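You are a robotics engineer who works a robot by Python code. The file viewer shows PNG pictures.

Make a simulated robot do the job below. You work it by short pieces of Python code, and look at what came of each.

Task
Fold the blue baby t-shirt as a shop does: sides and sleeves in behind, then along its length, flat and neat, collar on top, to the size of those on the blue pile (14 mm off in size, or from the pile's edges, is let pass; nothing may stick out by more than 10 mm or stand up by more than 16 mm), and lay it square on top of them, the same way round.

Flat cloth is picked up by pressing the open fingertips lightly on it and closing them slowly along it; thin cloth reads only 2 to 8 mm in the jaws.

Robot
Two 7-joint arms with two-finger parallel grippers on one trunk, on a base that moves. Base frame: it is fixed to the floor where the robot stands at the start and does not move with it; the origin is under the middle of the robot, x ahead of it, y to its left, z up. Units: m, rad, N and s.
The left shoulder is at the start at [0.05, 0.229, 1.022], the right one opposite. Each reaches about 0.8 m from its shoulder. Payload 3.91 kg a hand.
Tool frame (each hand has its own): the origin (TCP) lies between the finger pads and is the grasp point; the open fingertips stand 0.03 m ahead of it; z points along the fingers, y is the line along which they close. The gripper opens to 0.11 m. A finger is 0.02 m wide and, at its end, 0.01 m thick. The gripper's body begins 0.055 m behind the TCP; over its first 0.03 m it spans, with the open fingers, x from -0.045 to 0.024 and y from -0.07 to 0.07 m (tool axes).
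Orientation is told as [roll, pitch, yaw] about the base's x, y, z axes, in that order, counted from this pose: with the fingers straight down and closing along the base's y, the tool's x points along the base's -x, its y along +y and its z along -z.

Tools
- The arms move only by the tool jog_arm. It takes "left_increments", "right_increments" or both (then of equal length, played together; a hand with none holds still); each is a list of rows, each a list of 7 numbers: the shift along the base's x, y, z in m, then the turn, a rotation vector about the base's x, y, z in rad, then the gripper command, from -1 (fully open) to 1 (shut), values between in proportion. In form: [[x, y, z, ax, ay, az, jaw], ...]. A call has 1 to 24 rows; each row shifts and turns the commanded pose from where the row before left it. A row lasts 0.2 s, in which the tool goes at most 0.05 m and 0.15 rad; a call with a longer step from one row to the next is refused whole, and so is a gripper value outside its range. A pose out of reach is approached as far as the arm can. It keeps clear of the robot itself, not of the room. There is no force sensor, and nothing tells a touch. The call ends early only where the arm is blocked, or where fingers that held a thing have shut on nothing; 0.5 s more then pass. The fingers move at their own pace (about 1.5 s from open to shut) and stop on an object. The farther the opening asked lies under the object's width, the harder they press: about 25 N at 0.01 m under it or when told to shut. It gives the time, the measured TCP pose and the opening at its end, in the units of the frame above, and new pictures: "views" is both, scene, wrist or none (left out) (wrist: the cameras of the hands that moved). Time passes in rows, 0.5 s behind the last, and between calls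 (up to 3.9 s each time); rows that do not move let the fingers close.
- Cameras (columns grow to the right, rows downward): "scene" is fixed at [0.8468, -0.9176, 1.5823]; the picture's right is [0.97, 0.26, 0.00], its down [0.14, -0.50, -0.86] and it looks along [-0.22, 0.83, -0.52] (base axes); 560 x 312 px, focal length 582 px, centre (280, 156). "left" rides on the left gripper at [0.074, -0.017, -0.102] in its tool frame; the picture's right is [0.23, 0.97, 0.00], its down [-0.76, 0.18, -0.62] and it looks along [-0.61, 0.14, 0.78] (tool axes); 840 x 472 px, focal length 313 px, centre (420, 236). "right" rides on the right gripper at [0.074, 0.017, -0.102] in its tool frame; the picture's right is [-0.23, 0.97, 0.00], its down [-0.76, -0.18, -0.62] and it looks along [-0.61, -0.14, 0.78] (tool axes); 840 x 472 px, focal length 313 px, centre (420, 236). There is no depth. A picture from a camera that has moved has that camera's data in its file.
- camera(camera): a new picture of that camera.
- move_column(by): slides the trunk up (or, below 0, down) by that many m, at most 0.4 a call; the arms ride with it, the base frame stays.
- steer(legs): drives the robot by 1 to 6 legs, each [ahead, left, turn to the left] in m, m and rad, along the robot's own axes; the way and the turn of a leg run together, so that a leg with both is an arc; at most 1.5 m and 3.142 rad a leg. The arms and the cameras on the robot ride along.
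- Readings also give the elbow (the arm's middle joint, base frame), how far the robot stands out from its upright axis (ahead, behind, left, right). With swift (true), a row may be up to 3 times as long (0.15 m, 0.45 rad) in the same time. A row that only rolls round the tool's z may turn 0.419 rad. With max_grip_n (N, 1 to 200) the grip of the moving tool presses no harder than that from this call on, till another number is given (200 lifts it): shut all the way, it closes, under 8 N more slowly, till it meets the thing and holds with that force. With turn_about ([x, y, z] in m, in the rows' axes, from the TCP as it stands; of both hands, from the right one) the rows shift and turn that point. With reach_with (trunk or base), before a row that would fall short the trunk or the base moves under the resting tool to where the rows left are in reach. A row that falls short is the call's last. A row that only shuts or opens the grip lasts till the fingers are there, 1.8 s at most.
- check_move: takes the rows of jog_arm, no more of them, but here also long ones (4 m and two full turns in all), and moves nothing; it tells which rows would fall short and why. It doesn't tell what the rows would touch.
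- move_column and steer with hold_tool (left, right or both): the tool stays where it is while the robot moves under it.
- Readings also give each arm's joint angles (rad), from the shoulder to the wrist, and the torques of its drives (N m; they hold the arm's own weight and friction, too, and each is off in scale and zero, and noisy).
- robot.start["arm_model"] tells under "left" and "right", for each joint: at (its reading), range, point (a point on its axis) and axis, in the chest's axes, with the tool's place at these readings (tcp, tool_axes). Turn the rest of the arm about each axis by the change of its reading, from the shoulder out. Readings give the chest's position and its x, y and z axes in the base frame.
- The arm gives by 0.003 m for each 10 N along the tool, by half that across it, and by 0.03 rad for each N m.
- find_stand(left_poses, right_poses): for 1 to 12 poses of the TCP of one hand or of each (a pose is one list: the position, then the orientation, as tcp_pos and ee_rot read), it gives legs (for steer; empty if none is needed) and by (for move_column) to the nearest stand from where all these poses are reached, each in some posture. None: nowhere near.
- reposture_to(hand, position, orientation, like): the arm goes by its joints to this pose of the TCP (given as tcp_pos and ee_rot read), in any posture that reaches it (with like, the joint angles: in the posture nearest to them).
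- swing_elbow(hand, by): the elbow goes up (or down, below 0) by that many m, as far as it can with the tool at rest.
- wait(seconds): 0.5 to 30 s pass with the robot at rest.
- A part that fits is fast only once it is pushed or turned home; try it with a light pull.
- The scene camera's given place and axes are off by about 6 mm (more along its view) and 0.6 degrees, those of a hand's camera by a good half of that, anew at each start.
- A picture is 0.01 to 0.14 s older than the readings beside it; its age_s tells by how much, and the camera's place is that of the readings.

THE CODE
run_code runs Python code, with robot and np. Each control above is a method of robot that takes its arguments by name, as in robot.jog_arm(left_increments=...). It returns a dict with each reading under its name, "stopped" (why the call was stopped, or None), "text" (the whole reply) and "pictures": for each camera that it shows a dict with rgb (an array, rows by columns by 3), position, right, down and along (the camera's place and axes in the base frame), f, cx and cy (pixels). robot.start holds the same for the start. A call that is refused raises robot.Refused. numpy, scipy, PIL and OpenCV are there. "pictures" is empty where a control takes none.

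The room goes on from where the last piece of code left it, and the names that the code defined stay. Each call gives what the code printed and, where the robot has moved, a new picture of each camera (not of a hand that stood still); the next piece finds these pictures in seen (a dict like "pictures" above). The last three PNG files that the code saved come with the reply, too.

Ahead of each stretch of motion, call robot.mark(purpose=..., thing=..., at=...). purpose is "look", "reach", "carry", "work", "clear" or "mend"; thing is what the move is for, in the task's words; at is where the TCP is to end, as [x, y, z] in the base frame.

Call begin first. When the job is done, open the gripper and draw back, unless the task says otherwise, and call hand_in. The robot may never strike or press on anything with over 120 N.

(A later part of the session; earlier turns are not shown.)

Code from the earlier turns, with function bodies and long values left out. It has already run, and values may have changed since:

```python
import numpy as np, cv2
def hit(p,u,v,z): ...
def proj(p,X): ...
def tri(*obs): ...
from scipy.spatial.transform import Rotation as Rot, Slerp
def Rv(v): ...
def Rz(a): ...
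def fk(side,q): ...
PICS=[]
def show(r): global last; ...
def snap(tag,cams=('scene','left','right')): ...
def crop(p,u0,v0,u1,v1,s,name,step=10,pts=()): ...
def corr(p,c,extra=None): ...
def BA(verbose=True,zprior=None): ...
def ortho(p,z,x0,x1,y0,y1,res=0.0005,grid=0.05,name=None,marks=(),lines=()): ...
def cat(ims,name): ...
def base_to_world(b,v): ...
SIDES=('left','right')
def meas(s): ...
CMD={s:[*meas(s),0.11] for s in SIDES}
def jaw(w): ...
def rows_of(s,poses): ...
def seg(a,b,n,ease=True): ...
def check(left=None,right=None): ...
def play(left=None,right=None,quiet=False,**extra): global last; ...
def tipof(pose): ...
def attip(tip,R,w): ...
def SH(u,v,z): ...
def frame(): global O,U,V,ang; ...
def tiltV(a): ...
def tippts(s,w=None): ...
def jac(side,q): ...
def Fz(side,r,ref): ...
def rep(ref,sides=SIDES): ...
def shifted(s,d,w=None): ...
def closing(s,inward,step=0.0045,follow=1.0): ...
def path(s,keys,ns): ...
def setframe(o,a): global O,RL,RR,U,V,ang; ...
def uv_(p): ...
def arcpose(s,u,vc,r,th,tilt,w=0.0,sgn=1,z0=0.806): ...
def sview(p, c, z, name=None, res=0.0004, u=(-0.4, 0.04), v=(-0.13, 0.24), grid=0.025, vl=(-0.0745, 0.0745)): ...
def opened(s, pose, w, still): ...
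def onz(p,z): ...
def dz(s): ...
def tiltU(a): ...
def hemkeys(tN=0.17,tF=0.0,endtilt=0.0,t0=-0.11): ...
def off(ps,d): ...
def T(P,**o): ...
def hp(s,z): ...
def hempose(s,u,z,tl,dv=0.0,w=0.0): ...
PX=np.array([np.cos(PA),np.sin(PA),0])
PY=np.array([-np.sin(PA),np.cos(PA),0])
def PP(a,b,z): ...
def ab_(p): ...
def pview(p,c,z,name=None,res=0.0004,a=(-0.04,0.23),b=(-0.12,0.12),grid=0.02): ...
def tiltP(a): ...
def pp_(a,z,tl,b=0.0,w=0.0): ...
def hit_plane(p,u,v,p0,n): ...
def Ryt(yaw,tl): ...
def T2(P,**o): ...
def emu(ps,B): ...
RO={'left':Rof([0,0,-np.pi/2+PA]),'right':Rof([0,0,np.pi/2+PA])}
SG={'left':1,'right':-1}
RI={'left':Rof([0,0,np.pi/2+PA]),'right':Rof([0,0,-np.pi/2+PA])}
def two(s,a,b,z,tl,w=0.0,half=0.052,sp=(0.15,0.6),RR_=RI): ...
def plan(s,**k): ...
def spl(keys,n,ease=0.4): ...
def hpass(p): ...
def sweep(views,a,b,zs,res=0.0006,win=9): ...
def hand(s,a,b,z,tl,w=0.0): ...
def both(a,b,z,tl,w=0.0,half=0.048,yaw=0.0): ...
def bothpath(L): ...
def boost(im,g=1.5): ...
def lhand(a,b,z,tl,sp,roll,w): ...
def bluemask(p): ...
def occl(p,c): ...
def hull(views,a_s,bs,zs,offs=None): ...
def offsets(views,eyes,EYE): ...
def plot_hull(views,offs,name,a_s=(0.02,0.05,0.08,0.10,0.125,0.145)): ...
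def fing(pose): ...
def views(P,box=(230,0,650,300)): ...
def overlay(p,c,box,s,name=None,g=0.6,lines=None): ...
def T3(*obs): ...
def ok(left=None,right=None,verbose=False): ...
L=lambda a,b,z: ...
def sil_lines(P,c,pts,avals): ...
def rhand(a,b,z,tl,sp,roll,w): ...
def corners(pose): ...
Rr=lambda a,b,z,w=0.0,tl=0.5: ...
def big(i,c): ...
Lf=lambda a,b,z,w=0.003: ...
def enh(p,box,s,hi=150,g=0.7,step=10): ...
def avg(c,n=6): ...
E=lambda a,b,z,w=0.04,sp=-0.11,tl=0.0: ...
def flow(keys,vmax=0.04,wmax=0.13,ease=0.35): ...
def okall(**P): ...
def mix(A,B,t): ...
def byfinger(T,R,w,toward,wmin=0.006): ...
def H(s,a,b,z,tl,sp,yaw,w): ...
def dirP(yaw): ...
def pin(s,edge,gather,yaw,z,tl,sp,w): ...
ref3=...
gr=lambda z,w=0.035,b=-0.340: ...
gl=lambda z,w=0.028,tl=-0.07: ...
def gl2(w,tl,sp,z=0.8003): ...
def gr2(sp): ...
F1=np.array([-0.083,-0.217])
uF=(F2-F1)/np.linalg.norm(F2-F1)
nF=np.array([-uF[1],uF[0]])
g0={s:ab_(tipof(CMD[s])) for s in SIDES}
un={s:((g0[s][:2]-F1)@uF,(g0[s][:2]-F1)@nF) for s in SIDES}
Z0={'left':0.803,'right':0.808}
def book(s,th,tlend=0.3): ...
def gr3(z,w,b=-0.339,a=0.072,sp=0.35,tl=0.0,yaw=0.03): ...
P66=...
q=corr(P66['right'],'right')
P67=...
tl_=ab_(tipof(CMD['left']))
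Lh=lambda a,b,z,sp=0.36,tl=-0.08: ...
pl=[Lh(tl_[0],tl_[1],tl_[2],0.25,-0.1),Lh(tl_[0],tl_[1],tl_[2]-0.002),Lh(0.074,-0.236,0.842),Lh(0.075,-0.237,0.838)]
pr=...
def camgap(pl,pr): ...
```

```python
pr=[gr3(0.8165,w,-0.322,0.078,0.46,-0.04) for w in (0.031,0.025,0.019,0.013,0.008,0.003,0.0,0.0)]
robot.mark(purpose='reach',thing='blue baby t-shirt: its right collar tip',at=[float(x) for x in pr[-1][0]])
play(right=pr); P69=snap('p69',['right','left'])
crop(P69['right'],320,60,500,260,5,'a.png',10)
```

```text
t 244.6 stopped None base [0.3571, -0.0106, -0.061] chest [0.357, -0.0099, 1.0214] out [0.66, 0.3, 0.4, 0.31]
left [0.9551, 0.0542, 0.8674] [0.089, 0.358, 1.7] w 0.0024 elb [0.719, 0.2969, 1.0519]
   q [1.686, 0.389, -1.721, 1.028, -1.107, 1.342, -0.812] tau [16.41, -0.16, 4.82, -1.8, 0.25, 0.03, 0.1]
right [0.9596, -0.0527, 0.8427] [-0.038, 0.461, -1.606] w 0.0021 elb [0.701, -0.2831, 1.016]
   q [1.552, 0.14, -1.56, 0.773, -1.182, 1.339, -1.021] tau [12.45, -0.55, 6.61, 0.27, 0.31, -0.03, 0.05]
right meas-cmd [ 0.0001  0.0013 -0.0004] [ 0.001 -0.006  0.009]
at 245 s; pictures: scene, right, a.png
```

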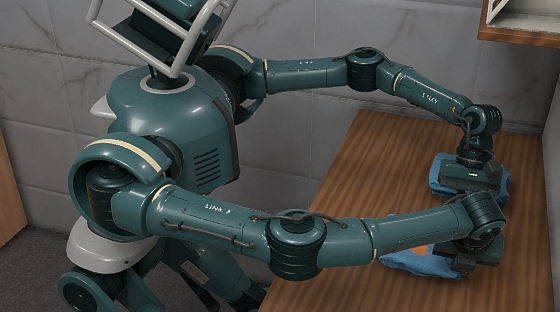

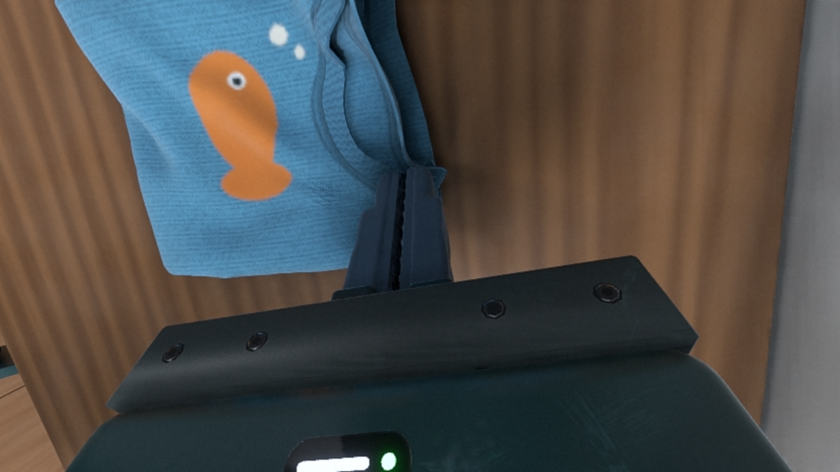

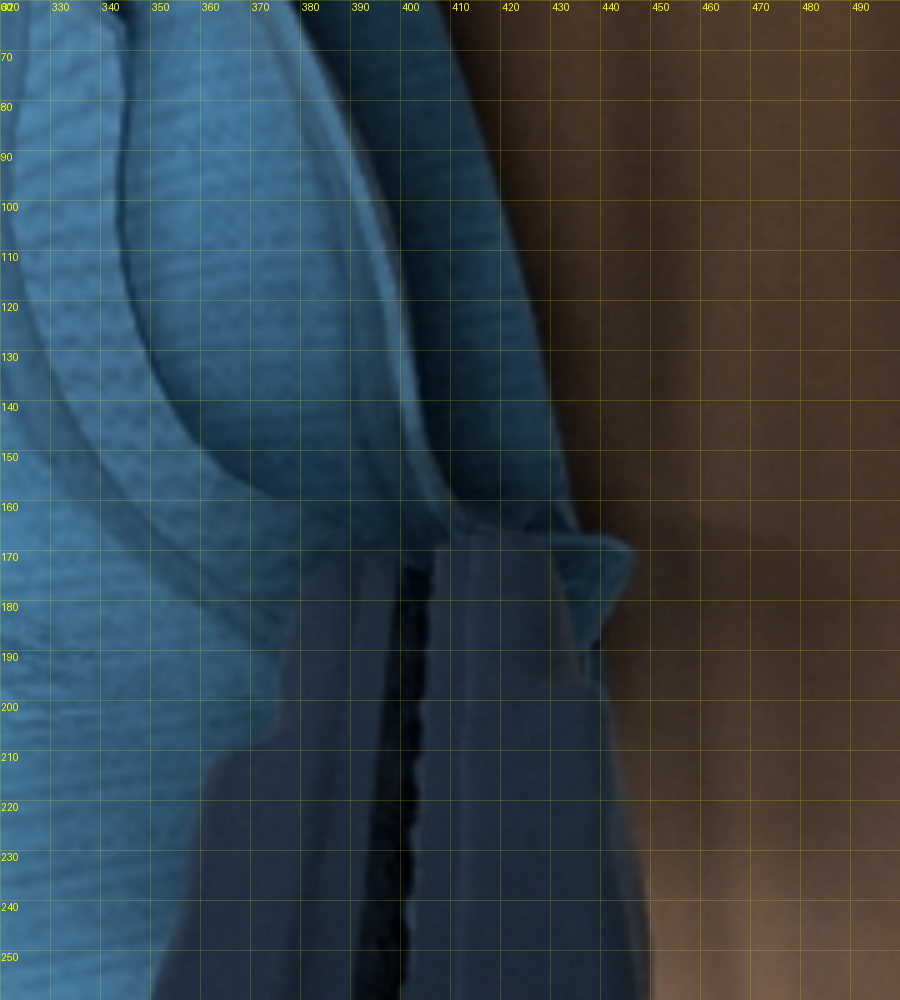

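```python
g0['right']=ab_(tipof(CMD['right'])); un['right']=((g0['right'][:2]-F1)@uF,(g0['right'][:2]-F1)@nF); print(un)
Z0['right']=0.81
def book(s,th,tlend=0.12):
    u_,n_=un[s]; f=th/np.pi
    r=n_+0.002*f
    h=(r-0.012)*np.sin(th)*(1-0.06*np.sin(th)**2)
    p=F1+uF*u_+nF*r*np.cos(th)*(1-0.10*np.sin(th))
    return H(s,p[0],p[1],Z0[s]+h+0.003*f,-0.05*max(0,1-3*f)+tlend*max(0,(f-0.4)/0.6),{'left':0.36,'right':0.46}[s],{'left':0.16,'right':0.03}[s]*(1-f)+0.2*f,0.0)
ths=np.radians([25,40,70,90,110,135,155,170,180])
print(camgap([book('left',t) for t in ths],[book('right',t) for t in ths]), [round(np.linalg.norm(tipof(book('left',t))-tipof(book('right',t))),3) for t in ths])
print(ok(**{s:[book(s,t) for t in ths] for s in SIDES}))
F=flow({s:[book(s,t) for t in ths[:2]] for s in SIDES},vmax=0.022)
if okall(**F):
    robot.mark(purpose='mend',thing='blue baby t-shirt: open it out to refold',at=[float(x) for x in book('left',np.pi)[0]])
    play(**F); P70=snap('p70')
    crop(P70['scene'],330,125,530,312,5,'b.png',0)
```

```text
{'left': (np.float64(0.046885248669107996), np.float64(0.1574157186663345)), 'right': (np.float64(0.1360325064741846), np.float64(0.14329275385915494))}
[0.062 0.061 0.06  0.06  0.06  0.06  0.06  0.061 0.061] [np.float64(0.09), np.float64(0.09), np.float64(0.089), np.float64(0.089), np.float64(0.089), np.float64(0.09), np.float64(0.09), np.float64(0.09), np.float64(0.091)]
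True
t 246.1 stopped None base [0.3571, -0.0106, -0.061] chest [0.3572, -0.0099, 1.0218] out [0.63, 0.3, 0.43, 0.36]
left [0.9153, 0.0535, 0.9242] [0.019, 0.358, 1.684] w 0.0024 elb [0.6999, 0.3329, 1.09]
   q [1.829, 0.511, -1.733, 1.321, -1.121, 1.314, -0.632] tau [14.72, -0.79, 5.65, -2.49, 0.27, 0.02, 0.06]
right [0.9198, -0.0592, 0.9198] [-0.021, 0.462, -1.565] w 0.0 elb [0.6901, -0.3291, 1.0541]
   q [1.674, 0.29, -1.522, 1.079, -1.161, 1.395, -0.857] tau [11.63, -0.43, 8.87, -0.92, 0.36, -0.1, -0.06]
left meas-cmd [-0.0003 -0.0004  0.001 ] [ 0.002  0.001 -0.005]
right meas-cmd [ 0.0002  0.0005 -0.0003] [0.002 0.002 0.005]
at 246 s; pictures: scene, right, left, b.png
```

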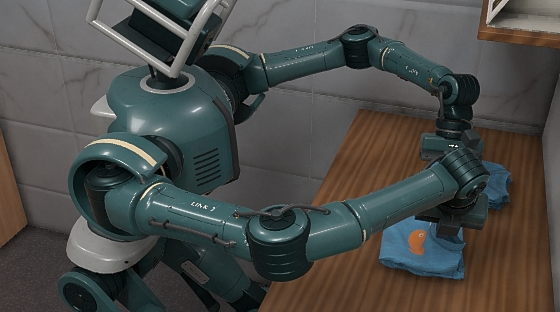

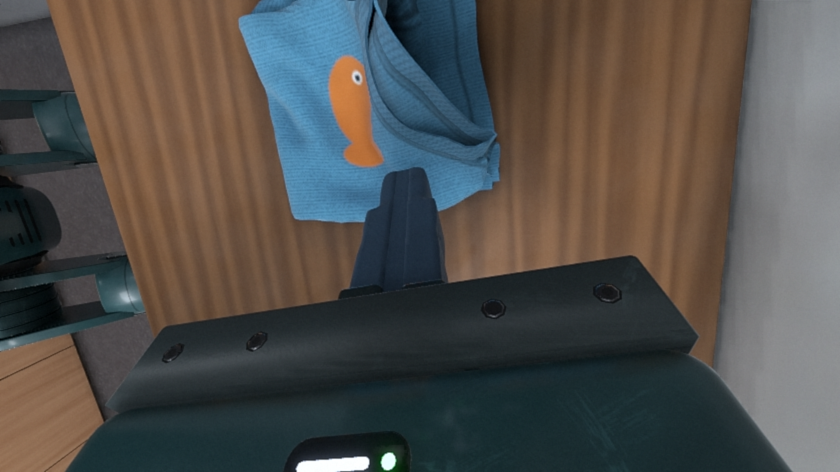

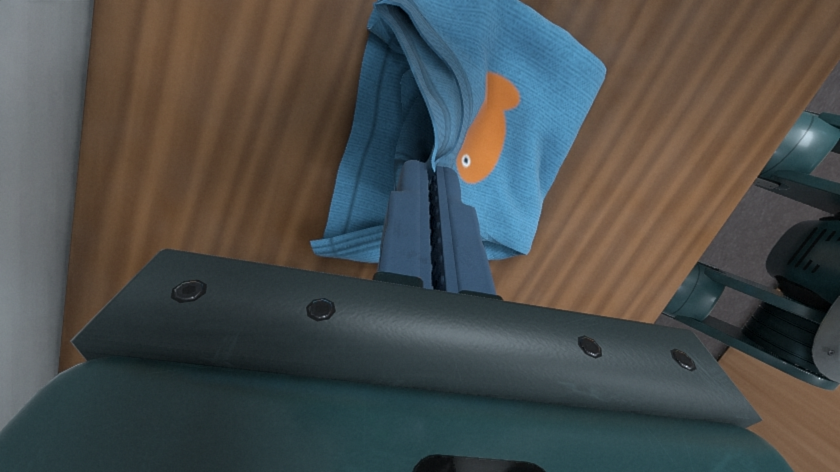

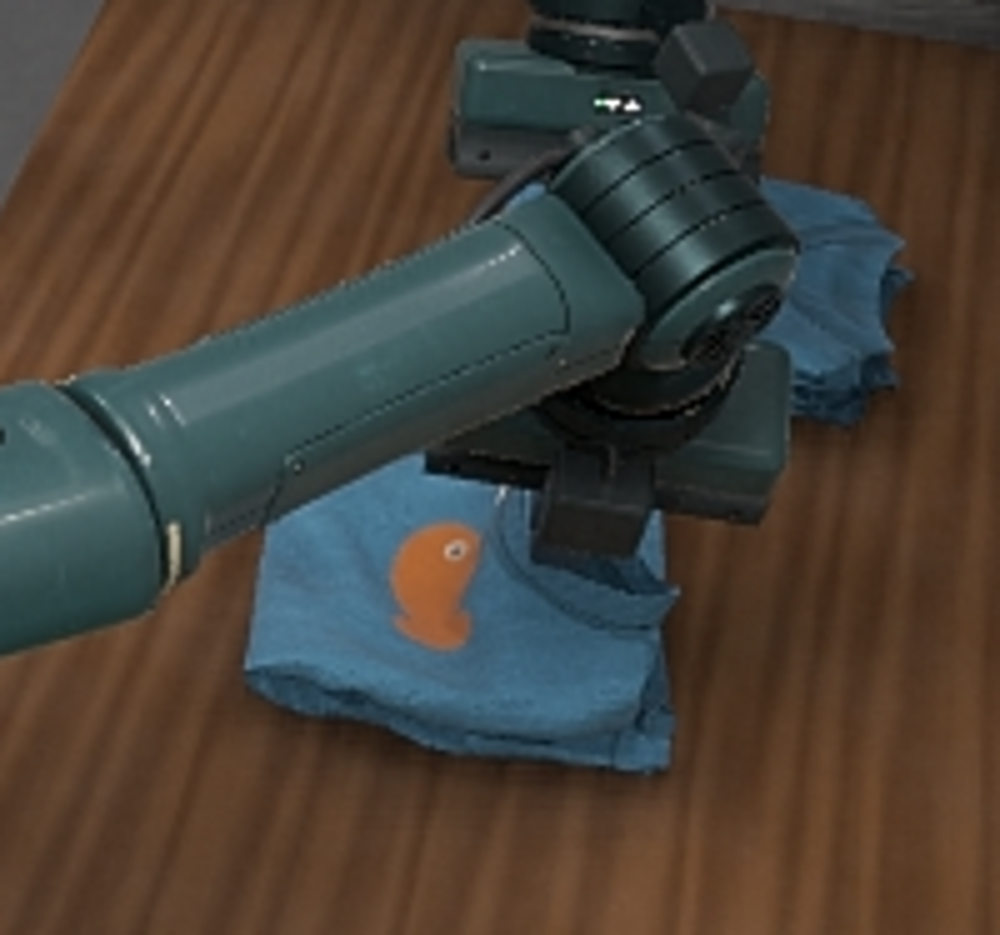

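```python
A={c:avg(c,4) for c in ('left','right','scene')}
cat([crop(A['left'],340,0,460,110,6,None,10),crop(A['right'],420,90,530,220,6,None,10)],'a.png')
crop(A['scene'],425,228,480,285,16,'b.png',5)
```

```text
at 246 s; pictures: a.png, b.png
```

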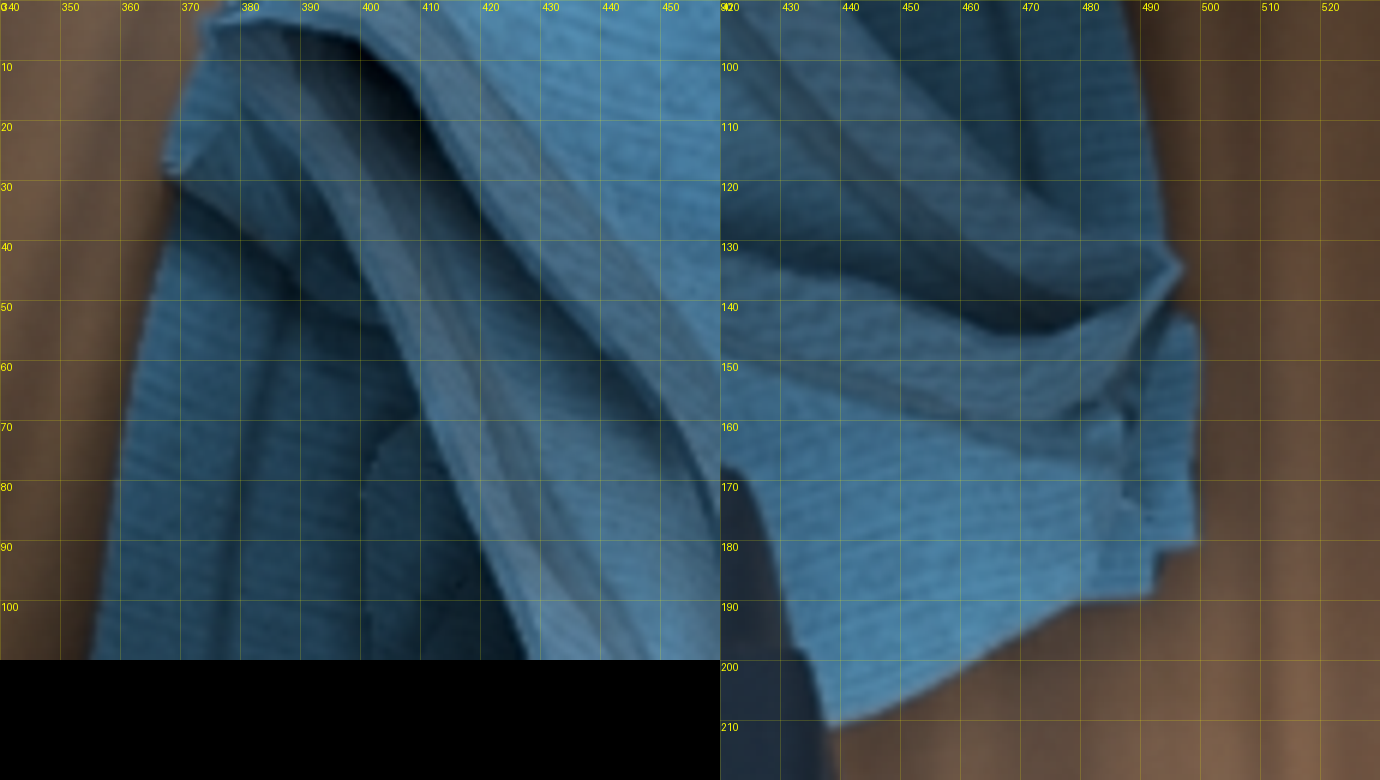

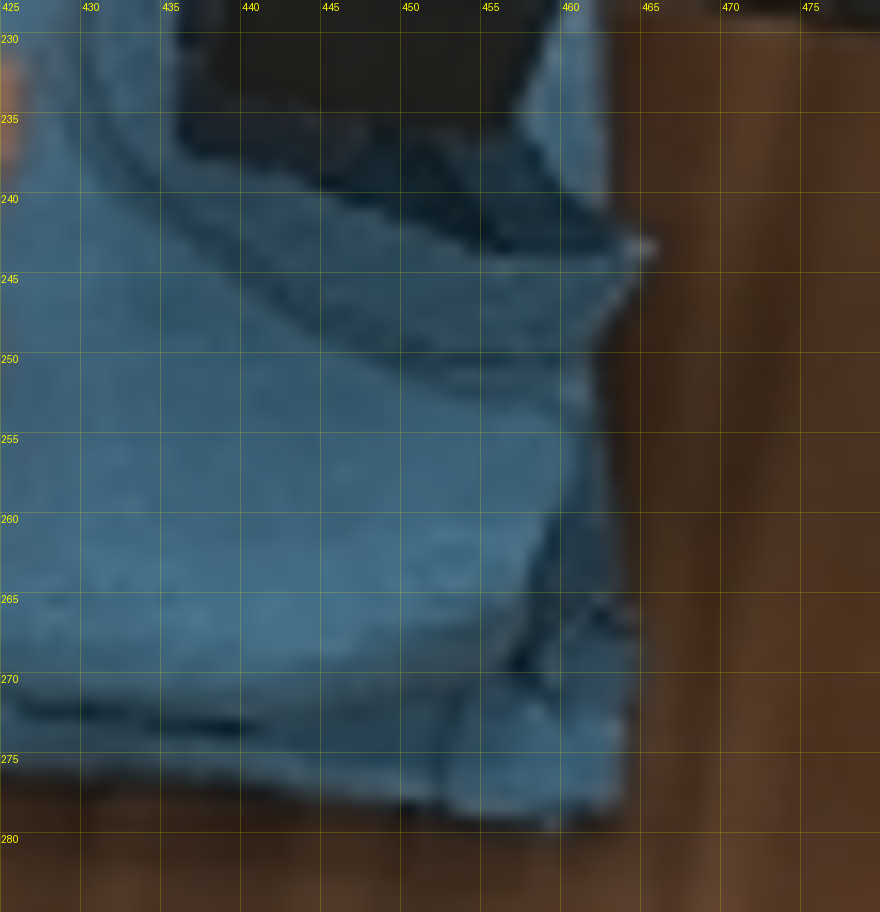

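```python
print('tip',T2(A,right=(497,134.5),scene=(465.5,243.5)),T2(A,right=(497,134.5),left=(375,5),scene=(465.5,243.5)))
print('rib/shoulder seam',T2(A,right=(485,168),scene=(461,253.5)))
print('shoulder corner',T2(A,right=(480,190),scene=(457,266)))
print('hem corner',T2(A,right=(499,181),scene=(463.5,277)))
q=corr(A['right'],'right')
for uv in ((470,146),(450,139),(460,116),(440,155)): print(uv,[ab_(hit(q,*uv,z)).round(4).tolist() for z in (0.83,0.84,0.85)])
print(ab_(tipof(meas('left'))))
```

```text
tip (array([ 0.0895, -0.3089,  0.8662]), array([0.0006, 0.0006])) (array([ 0.0883, -0.3089,  0.866 ]), array([0.0019, 0.0025, 0.0006]))
rib/shoulder seam (array([ 0.0837, -0.3258,  0.8544]), array([0.0001, 0.0001]))
shoulder corner (array([ 0.0807, -0.3399,  0.8348]), array([0.0002, 0.0002]))
hem corner (array([ 0.0963, -0.3371,  0.8095]), array([0.0002, 0.0002]))
(470, 146) [[0.0772, -0.3112, 0.83], [0.0767, -0.3117, 0.84], [0.0763, -0.3122, 0.85]]
(450, 139) [[0.0647, -0.3051, 0.83], [0.0649, -0.3059, 0.84], [0.065, -0.3067, 0.85]]
(460, 116) [[0.0725, -0.2919, 0.83], [0.0723, -0.2933, 0.84], [0.072, -0.2947, 0.85]]
(440, 155) [[0.0572, -0.3144, 0.83], [0.0577, -0.3147, 0.84], [0.0581, -0.3151, 0.85]]
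[ 0.0368 -0.2408  0.8961]
at 246 s; pictures: none, as the robot has not moved
```

```python
pR=H('right',-0.03,-0.385,0.945,0.0,0.62,0.15,0.045)
F=flow({'left':[book('left',np.radians(45)),book('left',np.radians(65)),book('left',np.radians(88))],'right':[H('right',0.035,-0.362,0.925,0.0,0.55,0.08,0.02),H('right',0.005,-0.38,0.942,0.0,0.6,0.12,0.04),pR]},vmax=0.025)
print(camgap(F['left'],F['right']).min())
if okall(**F):
    play(**F); A={c:avg(c,3) for c in ('left','right','scene')}; PICS.append(('p71',A)); P71=A
    crop(A['scene'],350,170,500,300,7,'b.png',10)
```

```text
0.081
t 248.3 stopped None base [0.3571, -0.0106, -0.061] chest [0.3572, -0.0099, 1.0209] out [0.56, 0.3, 0.46, 0.46]
left [0.8076, 0.0377, 0.971] [-0.014, 0.357, 1.684] w 0.0024 elb [0.6669, 0.3729, 1.127]
   q [2.004, 0.651, -1.709, 1.789, -1.126, 1.274, -0.283] tau [12.1, -1.29, 5.72, -3.31, 0.12, -0.06, 0.06]
right [0.8423, -0.1133, 0.9691] [0.006, 0.623, -1.472] w 0.0444 elb [0.6409, -0.4259, 1.0551]
   q [1.691, 0.641, -1.424, 1.515, -1.028, 1.367, -0.834] tau [10.13, -1.36, 9.74, -1.26, 0.33, -0.17, -0.08]
left meas-cmd [ 0.0001 -0.0007  0.0009] [ 0.002  0.005 -0.004]
right meas-cmd [-0.0002  0.0012 -0.0003] [ 0.003 -0.005  0.003]
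at 249 s; pictures: scene, right, left, b.png
```

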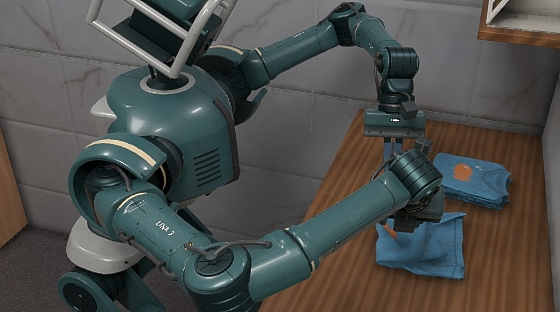

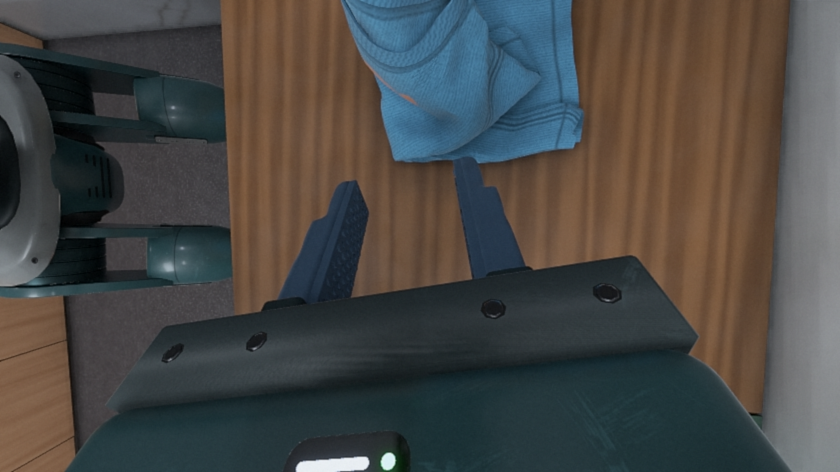

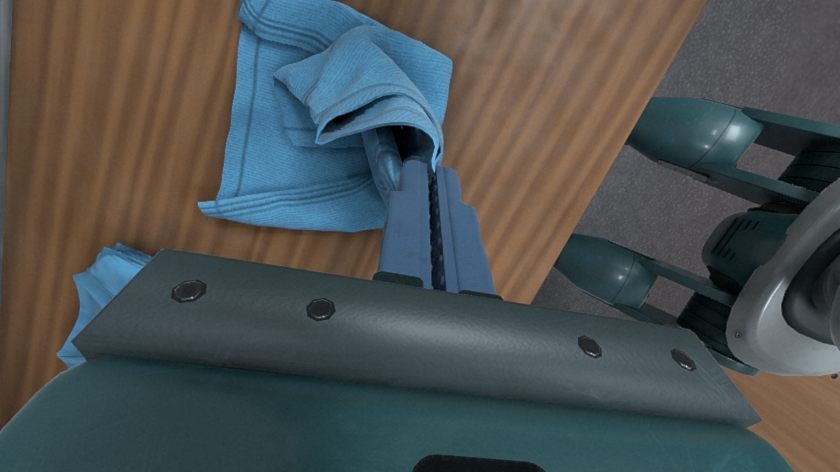

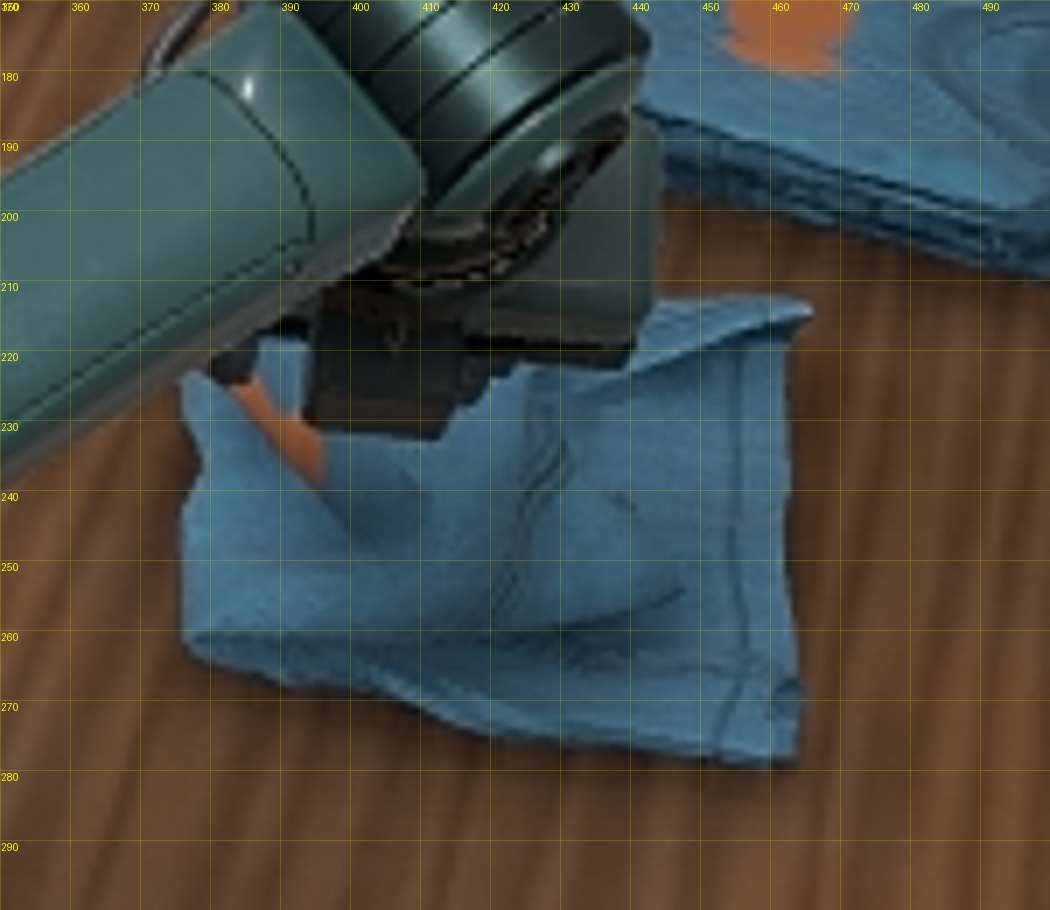

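```python
enh(A['left'],(230,0,470,240),5,200,0.9,20).save('a.png'); enh(A['right'],(330,0,600,180),5,200,0.9,20).save('b.png')
for s in SIDES: print(ab_(corr(A[s],s)['position']))
```

```text
[-0.049  -0.2817  1.0911]
[-0.0077 -0.3996  1.0957]
at 249 s; pictures: a.png, b.png
```

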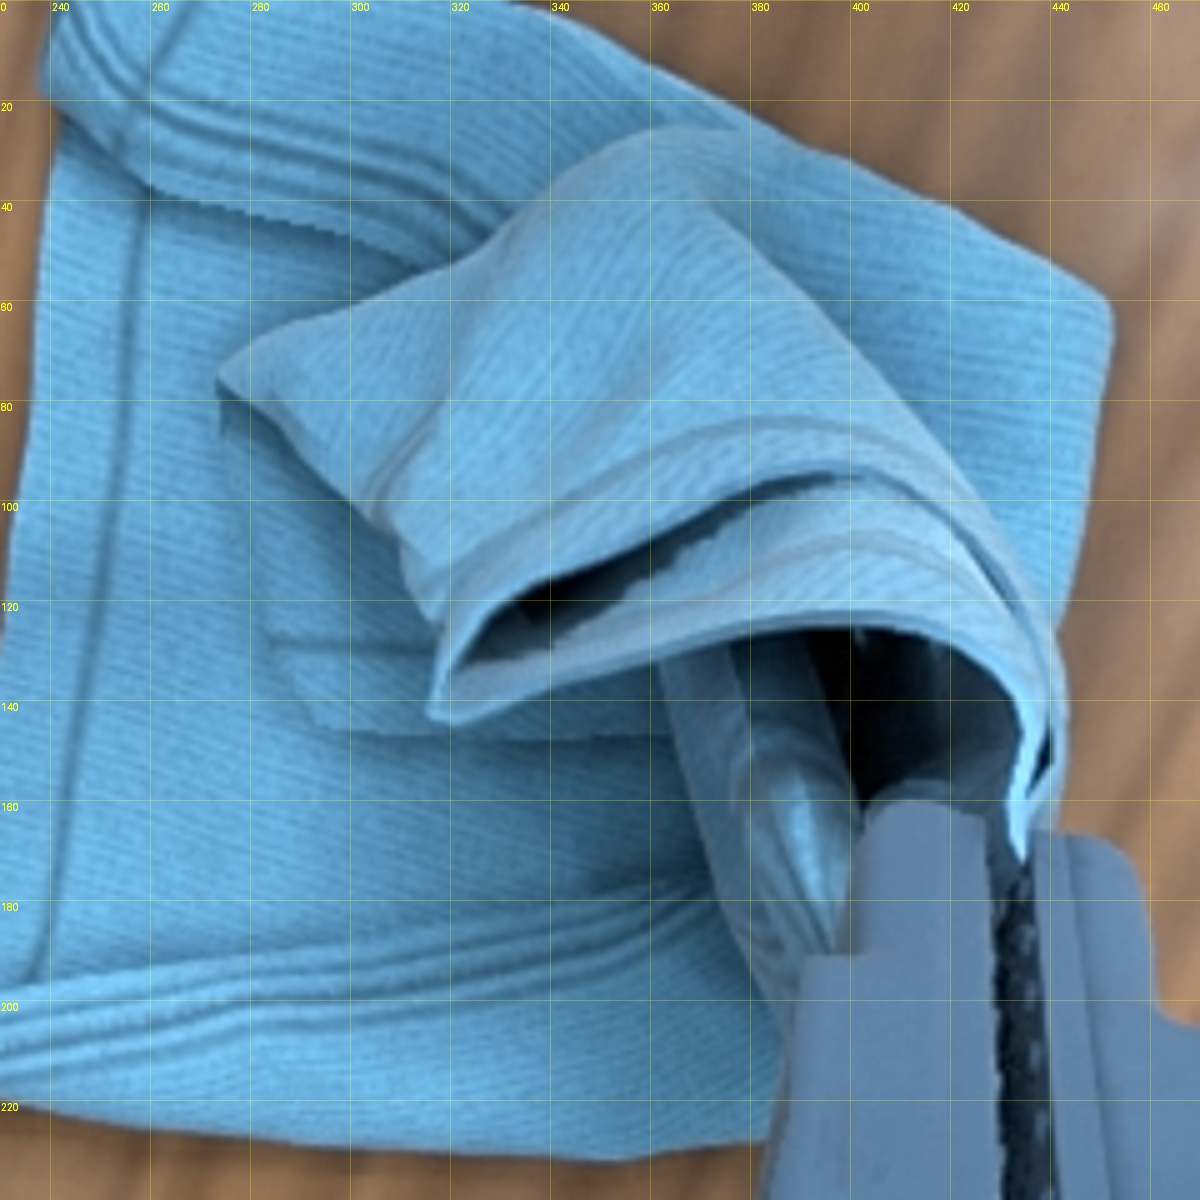

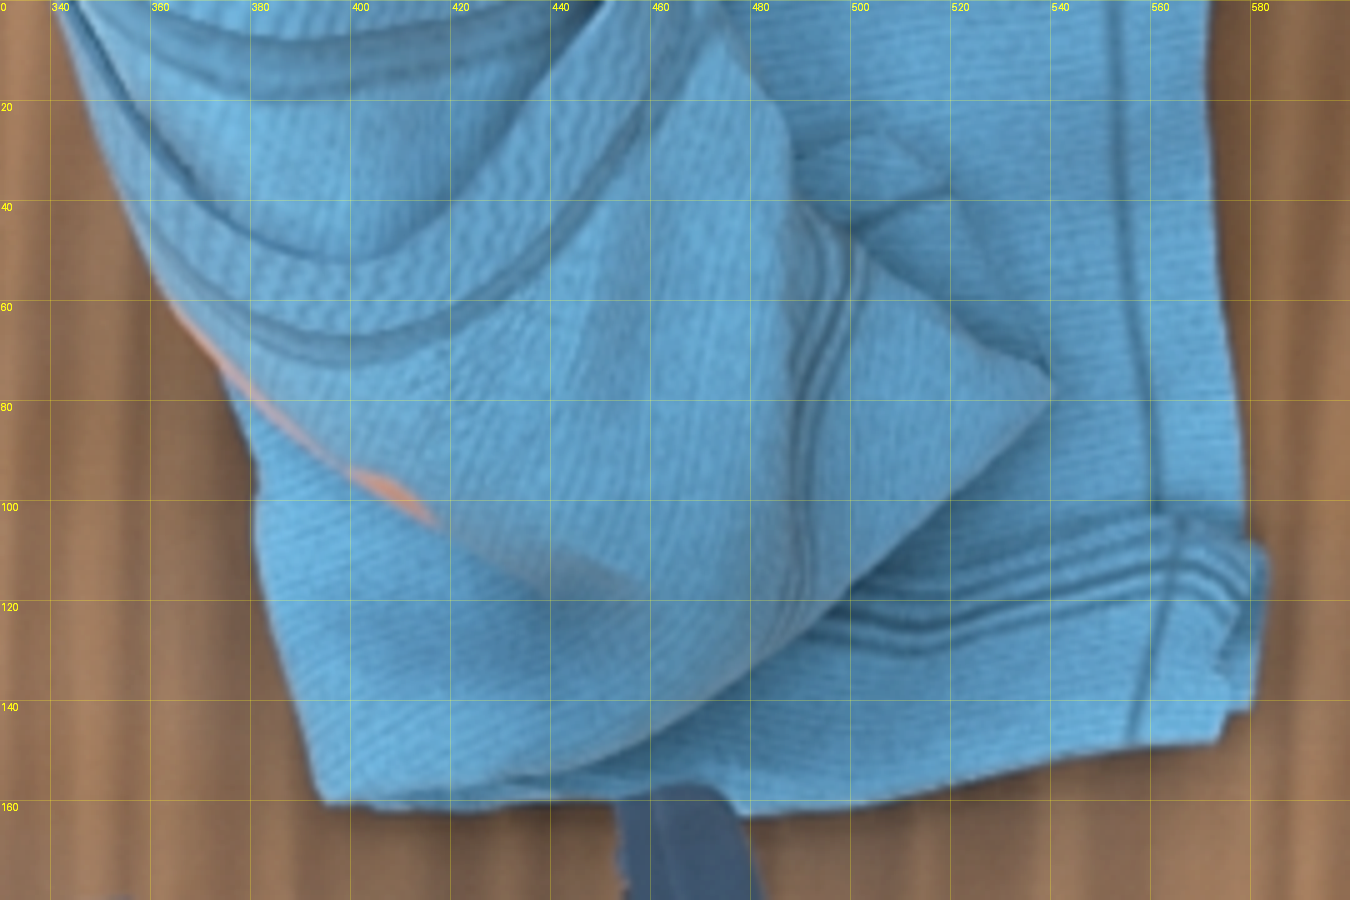

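```python
for n,l,r in (('armhole top',(305,103),(499,46)),('rib seam',(314,117),(472,2)),('sleeve corner',(274,76),(541,78)),('cuff corner',(293,145),(505,26)),('hem R corner',(238,18),(583,110))):
    print(n,T2(A,left=l,right=r))
q=corr(A['left'],'left')
for n,uv in (('tip',(317,143)),('back mid',(370,129)),('back',(410,124)),('front',(360,105))):
    print(n,[ab_(hit(q,*uv,z)).round(4).tolist() for z in (0.89,0.905,0.92,0.935)])
print(ab_(tipof(meas('left'))), last['right_joint angles'], [l for l in last['text'].split('\n') if 'allow' in l])
print(RO['right'].round(2),RI['right'].round(2))
```

```text
armhole top (array([ 0.0221, -0.273 ,  0.8455]), array([0.0024, 0.0024]))
rib seam (array([ 0.001 , -0.2694,  0.893 ]), array([0.0014, 0.0014]))
sleeve corner (array([ 0.0625, -0.2817,  0.8035]), array([0.003, 0.003]))
cuff corner (array([ 0.0332, -0.2356,  0.8049]), array([0.0017, 0.0017]))
hem R corner (array([ 0.0977, -0.3108,  0.8024]), array([0.0031, 0.0031]))
tip [[-0.0054, -0.2561, 0.89], [-0.0086, -0.2581, 0.905], [-0.0119, -0.26, 0.92], [-0.0151, -0.2619, 0.935]]
back mid [[-0.0322, -0.2757, 0.89], [-0.0335, -0.2761, 0.905], [-0.0347, -0.2766, 0.92], [-0.036, -0.277, 0.935]]
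back [[-0.0535, -0.2873, 0.89], [-0.0532, -0.2869, 0.905], [-0.0529, -0.2865, 0.92], [-0.0525, -0.2861, 0.935]]
front [[-0.0224, -0.2861, 0.89], [-0.0244, -0.2858, 0.905], [-0.0264, -0.2854, 0.92], [-0.0284, -0.2851, 0.935]]
[-0.0688 -0.2626  0.9429] [1.691, 0.641, -1.424, 1.515, -1.028, 1.367, -0.834] ["left joints allow a turn about the tool's z of: [2.793, -3.84]", "right joints allow a turn about the tool's z of: [4.363, -2.269]"]
[[-0.06 -1.    0.  ]
 [-1.    0.06  0.  ]
 [ 0.    0.   -1.  ]] [[ 0.06  1.    0.  ]
 [ 1.   -0.06  0.  ]
 [ 0.    0.   -1.  ]]
at 249 s; pictures: none, as the robot has not moved
```

```python
from scipy.spatial import cKDTree
def _cloud(s,w):
    P=[]
    def box(x,y,z,st=0.008):
        g=np.array(np.meshgrid(*[np.linspace(a,b,max(2,int(np.ceil((b-a)/st))+1)) for a,b in (x,y,z)])).reshape(3,-1).T; P.append(g)
    box((-0.045,0.026),(-0.071,0.071),(-0.115,-0.055))
    for sg in (-1,1): box((-0.011,0.011),tuple(sorted((sg*w/2,sg*(w/2+0.016)))),(-0.055,0.03))
    th=np.linspace(0,2*np.pi,32,endpoint=False)
    for z in np.arange(-0.275,-0.11,0.01): P.append(np.c_[0.05*np.cos(th),0.05*np.sin(th),np.full(32,z)])
    c=np.array([0.078,-0.017*SG[s],-0.108]); d=np.random.RandomState(0).randn(200,3); P.append(c+0.022*d/np.linalg.norm(d,axis=1)[:,None])
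    for t in np.linspace(0,1,8): P.append(c*(1-t)+np.array([0.04,0,-0.14])*t+0.01*d[:30]/np.linalg.norm(d[:30],axis=1)[:,None])
    return np.vstack(P)
def cloud(s,pose): return pose[0]+_cloud(s,pose[2])@pose[1].T
def gap(l,r): return float(cKDTree(cloud('left',l)).query(cloud('right',r))[0].min())
def gaps(pl,pr): return np.round([gap(l,r) for l,r in zip(pl,pr)],3)
def HO(s,a,b,z,tl,sp,yaw,w): return attip(PP(a,b,z),Rz(yaw)@tiltP(tl)@Rv(-PX*SG[s]*sp)@RO[s],w)
tl_=ab_(tipof(CMD['left']))
for ltl in (0.3,0.5):
  Lp=H('left',*tl_,ltl,0.36,0.18,0.0)
  for yaw,sp in ((1.0,0.4),(1.2,0.35),(1.4,0.3),(1.2,0.45)):
    K=HO('right',-0.006,-0.268,0.89,0.0,sp,yaw,0.04); Kp=HO('right',0.01,-0.275,0.945,0.0,sp,yaw,0.04)
    via=HO('right',0.02,-0.37,0.96,0.0,0.3,2.2,0.04)
    print(ltl,yaw,sp,round(gap(Lp,K),3),round(gap(Lp,Kp),3),ok(left=[Lp,Lp,Lp],right=[via,Kp,K]))
```

```text
right hand would fall short: row 2 (row 2: joint 3, 6 at its end (1 is at the shoulder); short by 0.067 m and 0.942 rad; another posture of the arm reaches the last pose; with reach_with the robot looks for a place from which the rows are in reach)
0.3 1.0 0.4 0.04 0.039 False
right hand would fall short: row 2 (row 2: joint 3, 6 at its end (1 is at the shoulder); short by 0.067 m and 0.75 rad; another posture of the arm reaches the last pose; with reach_with the robot looks for a place from which the rows are in reach)
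0.3 1.2 0.35 0.032 0.033 False
right hand would fall short: row 2 (row 2: joint 3, 6 at its end (1 is at the shoulder); short by 0.06 m and 0.541 rad; another posture of the arm reaches the last pose; with reach_with the robot looks for a place from which the rows are in reach)
0.3 1.4 0.3 0.023 0.026 False
right hand would fall short: row 2, 3 (row 2: joint 3, 6 at its end (1 is at the shoulder); short by 0.075 m and 0.855 rad; another posture of the arm reaches the last pose; with reach_with the robot looks for a place from which the rows are in reach)
0.3 1.2 0.45 0.047 0.043 False
right hand would fall short: row 2 (row 2: joint 3, 6 at its end (1 is at the shoulder); short by 0.067 m and 0.942 rad; another posture of the arm reaches the last pose; with reach_with the robot looks for a place from which the rows are in reach)
0.5 1.0 0.4 0.045 0.047 False
right hand would fall short: row 2 (row 2: joint 3, 6 at its end (1 is at the shoulder); short by 0.067 m and 0.75 rad; another posture of the arm reaches the last pose; with reach_with the robot looks for a place from which the rows are in reach)
0.5 1.2 0.35 0.045 0.052 False
right hand would fall short: row 2 (row 2: joint 3, 6 at its end (1 is at the shoulder); short by 0.06 m and 0.541 rad; another posture of the arm reaches the last pose; with reach_with the robot looks for a place from which the rows are in reach)
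0.5 1.4 0.3 0.042 0.048 False
right hand would fall short: row 2, 3 (row 2: joint 3, 6 at its end (1 is at the shoulder); short by 0.075 m and 0.855 rad; another posture of the arm reaches the last pose; with reach_with the robot looks for a place from which the rows are in reach)
0.5 1.2 0.45 0.053 0.053 False
at 249 s; pictures: scene
```

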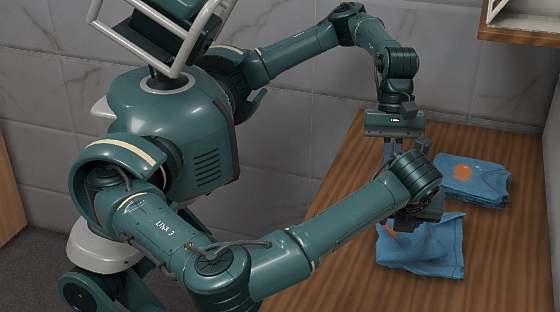

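```python
Lp=H('left',*tl_,0.35,0.36,0.18,0.0)
for yaw,sp in ((1.2,0.3),(1.1,0.3),(1.0,0.35),(1.2,0.22)):
    K=HO('right',-0.006,-0.268,0.888,0.0,sp,yaw,0.045); Kp=HO('right',0.008,-0.276,0.932,0.0,sp,yaw,0.045)
    m=mix(CMD['right'],Kp,0.6); m[0]=m[0]+PX*0.012-PY*0.03
    F=flow({'left':[Lp,Lp],'right':[m,Kp]},vmax=0.03)
    print(yaw,sp,len(F['left']),gaps(F['left'],F['right']).min(),round(gap(Lp,K),3),ok(left=F['left']+[Lp],right=F['right']+[K]))
```

```text
1.2 0.3 18 0.022 0.03 True
1.1 0.3 19 0.026 0.03 True
1.0 0.35 20 0.033 0.037 True
1.2 0.22 18 0.017 0.019 True
at 249 s; pictures: scene
```

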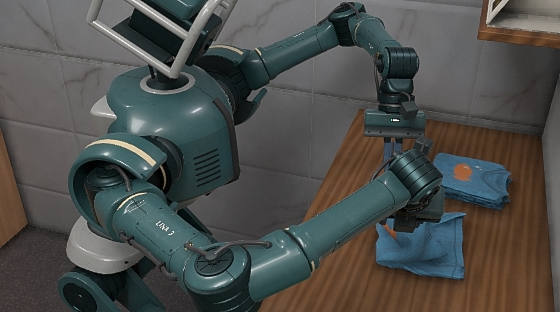

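```python
yaw,sp=1.15,0.32
Kp=HO('right',0.008,-0.276,0.932,0.0,sp,yaw,0.045)
m=mix(CMD['right'],Kp,0.6); m[0]=m[0]+PX*0.012-PY*0.03
F=flow({'left':[Lp,Lp],'right':[m,Kp]},vmax=0.03)
print(gaps(F['left'],F['right']).min())
if okall(**F):
    robot.mark(purpose='mend',thing='blue baby t-shirt: its right collar tip, pinch again',at=[float(x) for x in Kp[0]])
    play(**F); rep(ref3); A={c:avg(c,3) for c in ('left','right','scene')}; PICS.append(('p72',A)); P72=A
    cat([enh(A['left'],(230,0,470,260),3,200,0.9,20),enh(A['right'],(300,100,560,300),4,200,0.9,20)],'a.png')
```

```text
0.025
t 253.2 stopped None base [0.357, -0.0106, -0.061] chest [0.357, -0.0099, 1.0217] out [0.65, 0.3, 0.48, 0.3]
left [0.798, 0.0362, 0.9696] [-0.368, 0.337, 1.562] w 0.0024 elb [0.6519, 0.3859, 1.141]
   q [2.084, 0.696, -1.758, 2.049, -1.478, 1.143, -0.072] tau [11.26, -0.89, 5.13, -3.4, -0.4, -0.14, 0.14]
right [0.8941, 0.0063, 0.9606] [-0.009, -0.318, 2.672] w 0.0444 elb [0.685, -0.163, 1.0951]
   q [1.84, -0.251, -1.824, 0.375, -0.894, 1.848, 1.086] tau [11.61, 2.51, 3.08, -3.49, 0.15, 0.26, 0.02]
left meas-cmd [-0.0004 -0.0011  0.0012] [ 0.     0.004 -0.004]
right meas-cmd [0.0006 0.0011 0.0001] [ 0.007 -0.006  0.006]
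left tip z cmd 0.9420 meas 0.9432 d [-0.0004 -0.0011  0.0012] Fz 0.8 [11.26, -0.89, 5.13, -3.4, -0.4, -0.14, 0.14] w 0.0024
right tip z cmd 0.9320 meas 0.9321 d [0.0006 0.0011 0.0001] Fz 2.2 [11.61, 2.51, 3.08, -3.49, 0.15, 0.26, 0.02] w 0.0444
at 253 s; pictures: scene, right, left, a.png
```

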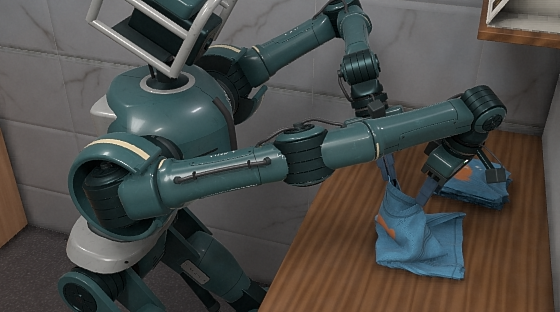

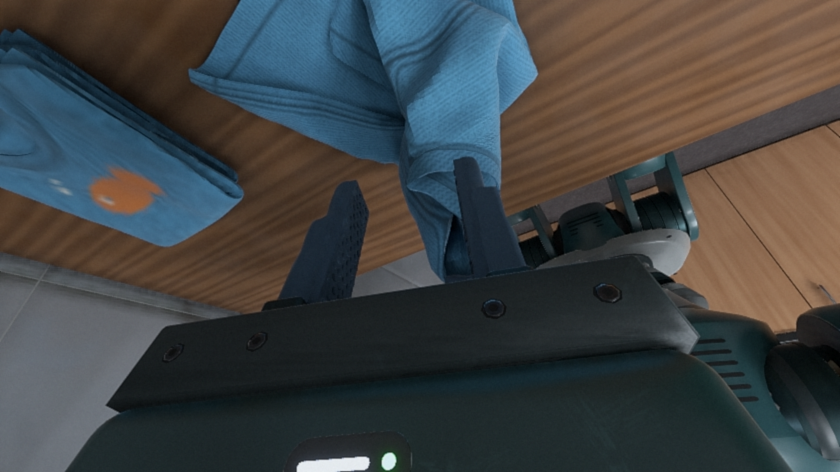

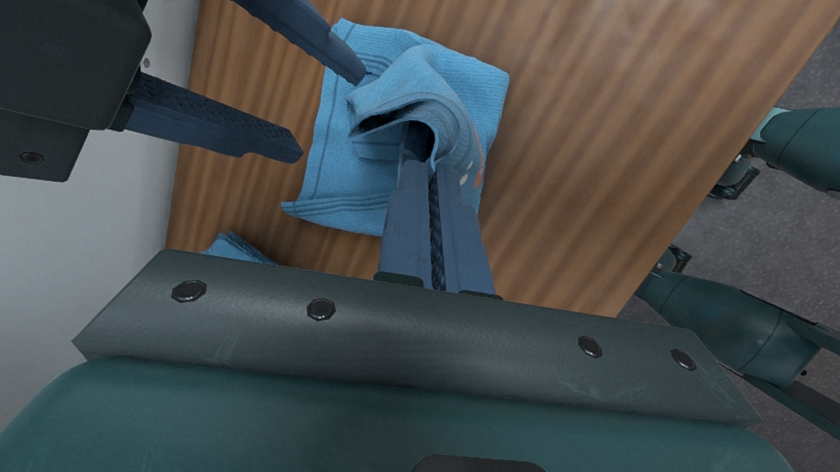

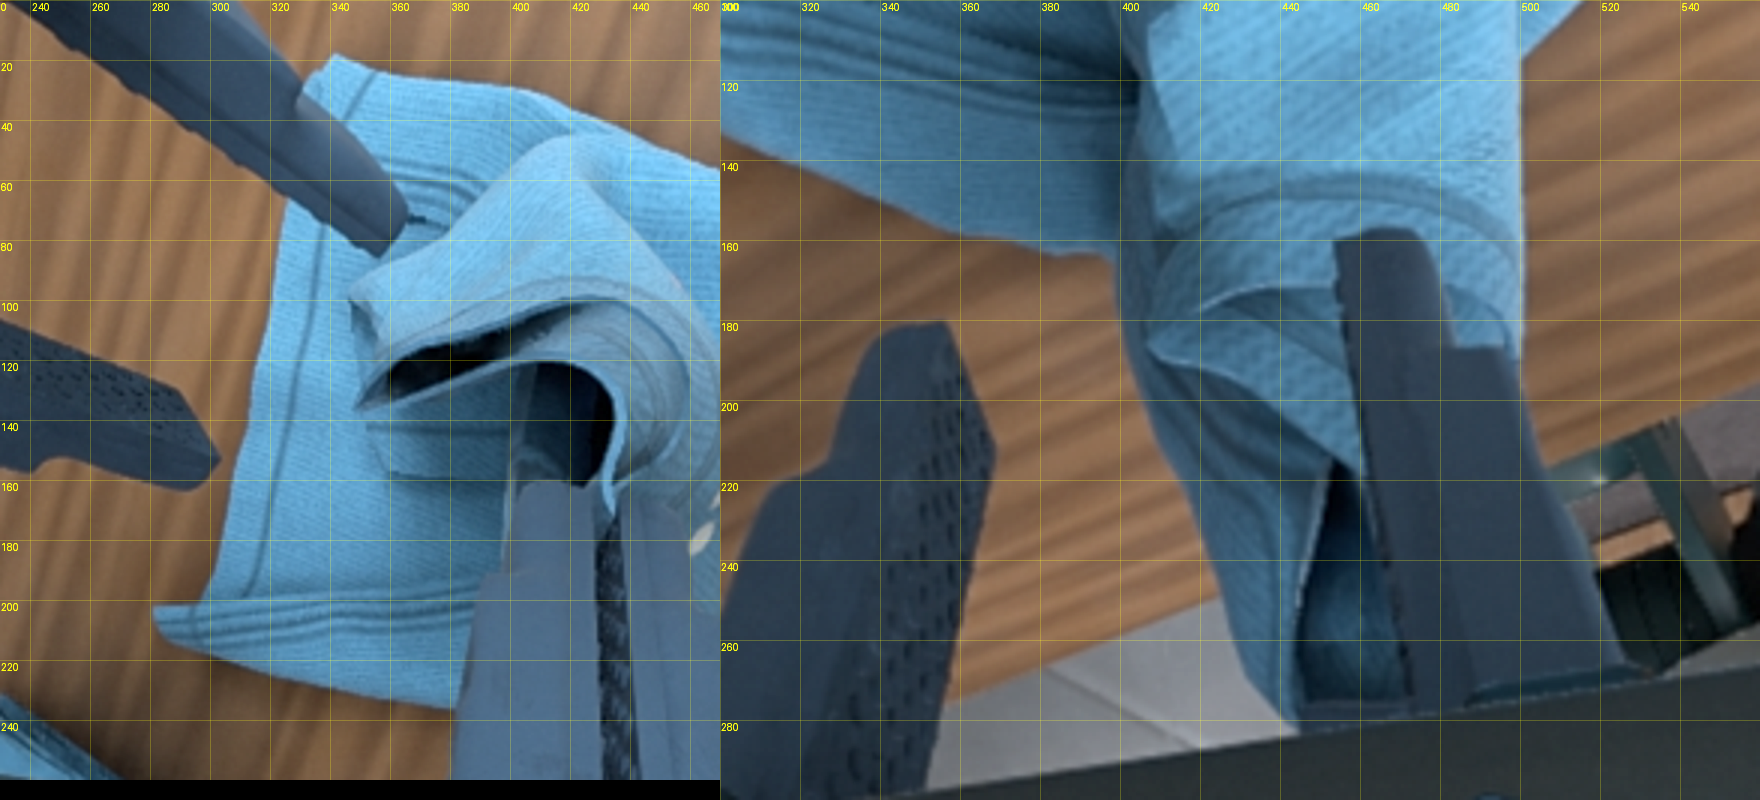

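```python
tip3,e=T2(A,left=(348.5,136),right=(407,186)); print('tip',tip3,e)
print('rib seam',T2(A,left=(356,116),right=(411,160)))
print('fingers',fing([*meas('right'),0.0444]))
# left camera check of the right fingertips
q=corr(A['left'],'left'); print(proj(q,np.array([PP(*f) for f in fing([*meas('right'),0.0444])])))
K=HO('right',tip3[0]-0.003,tip3[1]-0.010,tip3[2]-0.022,0.0,sp,yaw,0.045)
print(ab_(tipof(K)),fing(K),'tip in tool frame',(K[1].T@(PP(*tip3)-K[0])).round(4),gap(Lp,K))
```

```text
tip [-0.0076 -0.2624  0.9117] [0.0029 0.0029]
rib seam (array([-0.0022, -0.2721,  0.9006]), array([0.0048, 0.0048]))
fingers [array([ 0.0196, -0.2498,  0.9323]), array([-0.0023, -0.2996,  0.9319])]
[[279.2883 140.8705]
 [338.1422  61.3585]]
[-0.0106 -0.2724  0.8897] [array([ 0.0006, -0.2473,  0.8897]), array([-0.0218, -0.2975,  0.8897])] tip in tool frame [-0.0082 -0.0104  0.0095] 0.030510235309588657
at 253 s; pictures: none, as the robot has not moved
```

```python
q=corr(A['left'],'left'); f2=fing([*meas('right'),0.0444])
d=np.mean([PP(*f)-hit(q,*uv,f[2]) for f,uv in zip(f2,((294,146),(360,75)))],0); print(d.round(4))
q2=dict(q); q2['position']=q['position']+d
X,e=tri((q2,348.5,136),(corr(A['right'],'right'),407,186)); print(ab_(X),e)
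X2,e=tri((q2,356,116),(corr(A['right'],'right'),411,160)); print(ab_(X2),e)
Rm=meas('right'); print('tool frame now',(Rm[1].T@(X-Rm[0])).round(4),(Rm[1].T@(X2-Rm[0])).round(4))
```

```text
[ 0.0114 -0.0012  0.    ]
[-0.0007 -0.2655  0.9193] [np.float64(0.0012993004750363215), np.float64(0.001299300475036249)]
[ 0.0044 -0.2747  0.9089] [np.float64(0.0031387794462645583), np.float64(0.0031387794462644997)]
tool frame now [-0.0077 -0.0045  0.046 ] [0.0036 0.002  0.0533]
at 253 s; pictures: none, as the robot has not moved
```

```python
p0,R0_,_=CMD['right']
K=[p0+R0_@np.array([-0.006,0.002,0.037]),R0_,0.045]
pr=seg(CMD['right'],K,3)+[[K[0],R0_,w] for w in (0.03,0.015,0.0,0.0)]
print(gap(Lp,K))
if ok(right=pr):
    robot.mark(purpose='reach',thing='blue baby t-shirt: its right collar tip',at=[float(x) for x in K[0]])
    play(right=pr); A=snap('p73'); P73=A
    cat([enh(A['left'],(260,20,480,240),4,200,0.9,20),enh(A['right'],(300,100,520,300),4,200,0.9,20)],'a.png')
```

```text
0.03090497977799116
t 255.9 stopped None base [0.3571, -0.0106, -0.061] chest [0.3571, -0.0099, 1.0217] out [0.63, 0.3, 0.48, 0.3]
left [0.798, 0.0362, 0.9696] [-0.368, 0.337, 1.562] w 0.0024 elb [0.6519, 0.3859, 1.141]
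   q [2.084, 0.696, -1.758, 2.049, -1.478, 1.143, -0.072] tau [11.3, -0.87, 5.16, -3.58, -0.38, -0.16, 0.12]
right [0.8775, 0.0126, 0.9275] [-0.009, -0.318, 2.676] w 0.0021 elb [0.6929, -0.2, 1.0942]
   q [1.826, -0.129, -1.82, 0.684, -0.895, 1.7, 1.215] tau [11.53, 2.33, 5.3, -3.09, 0.22, 0.13, 0.05]
right meas-cmd [0.0003 0.0012 0.0003] [ 0.007 -0.006  0.01 ]
at 256 s; pictures: scene, right, a.png
```

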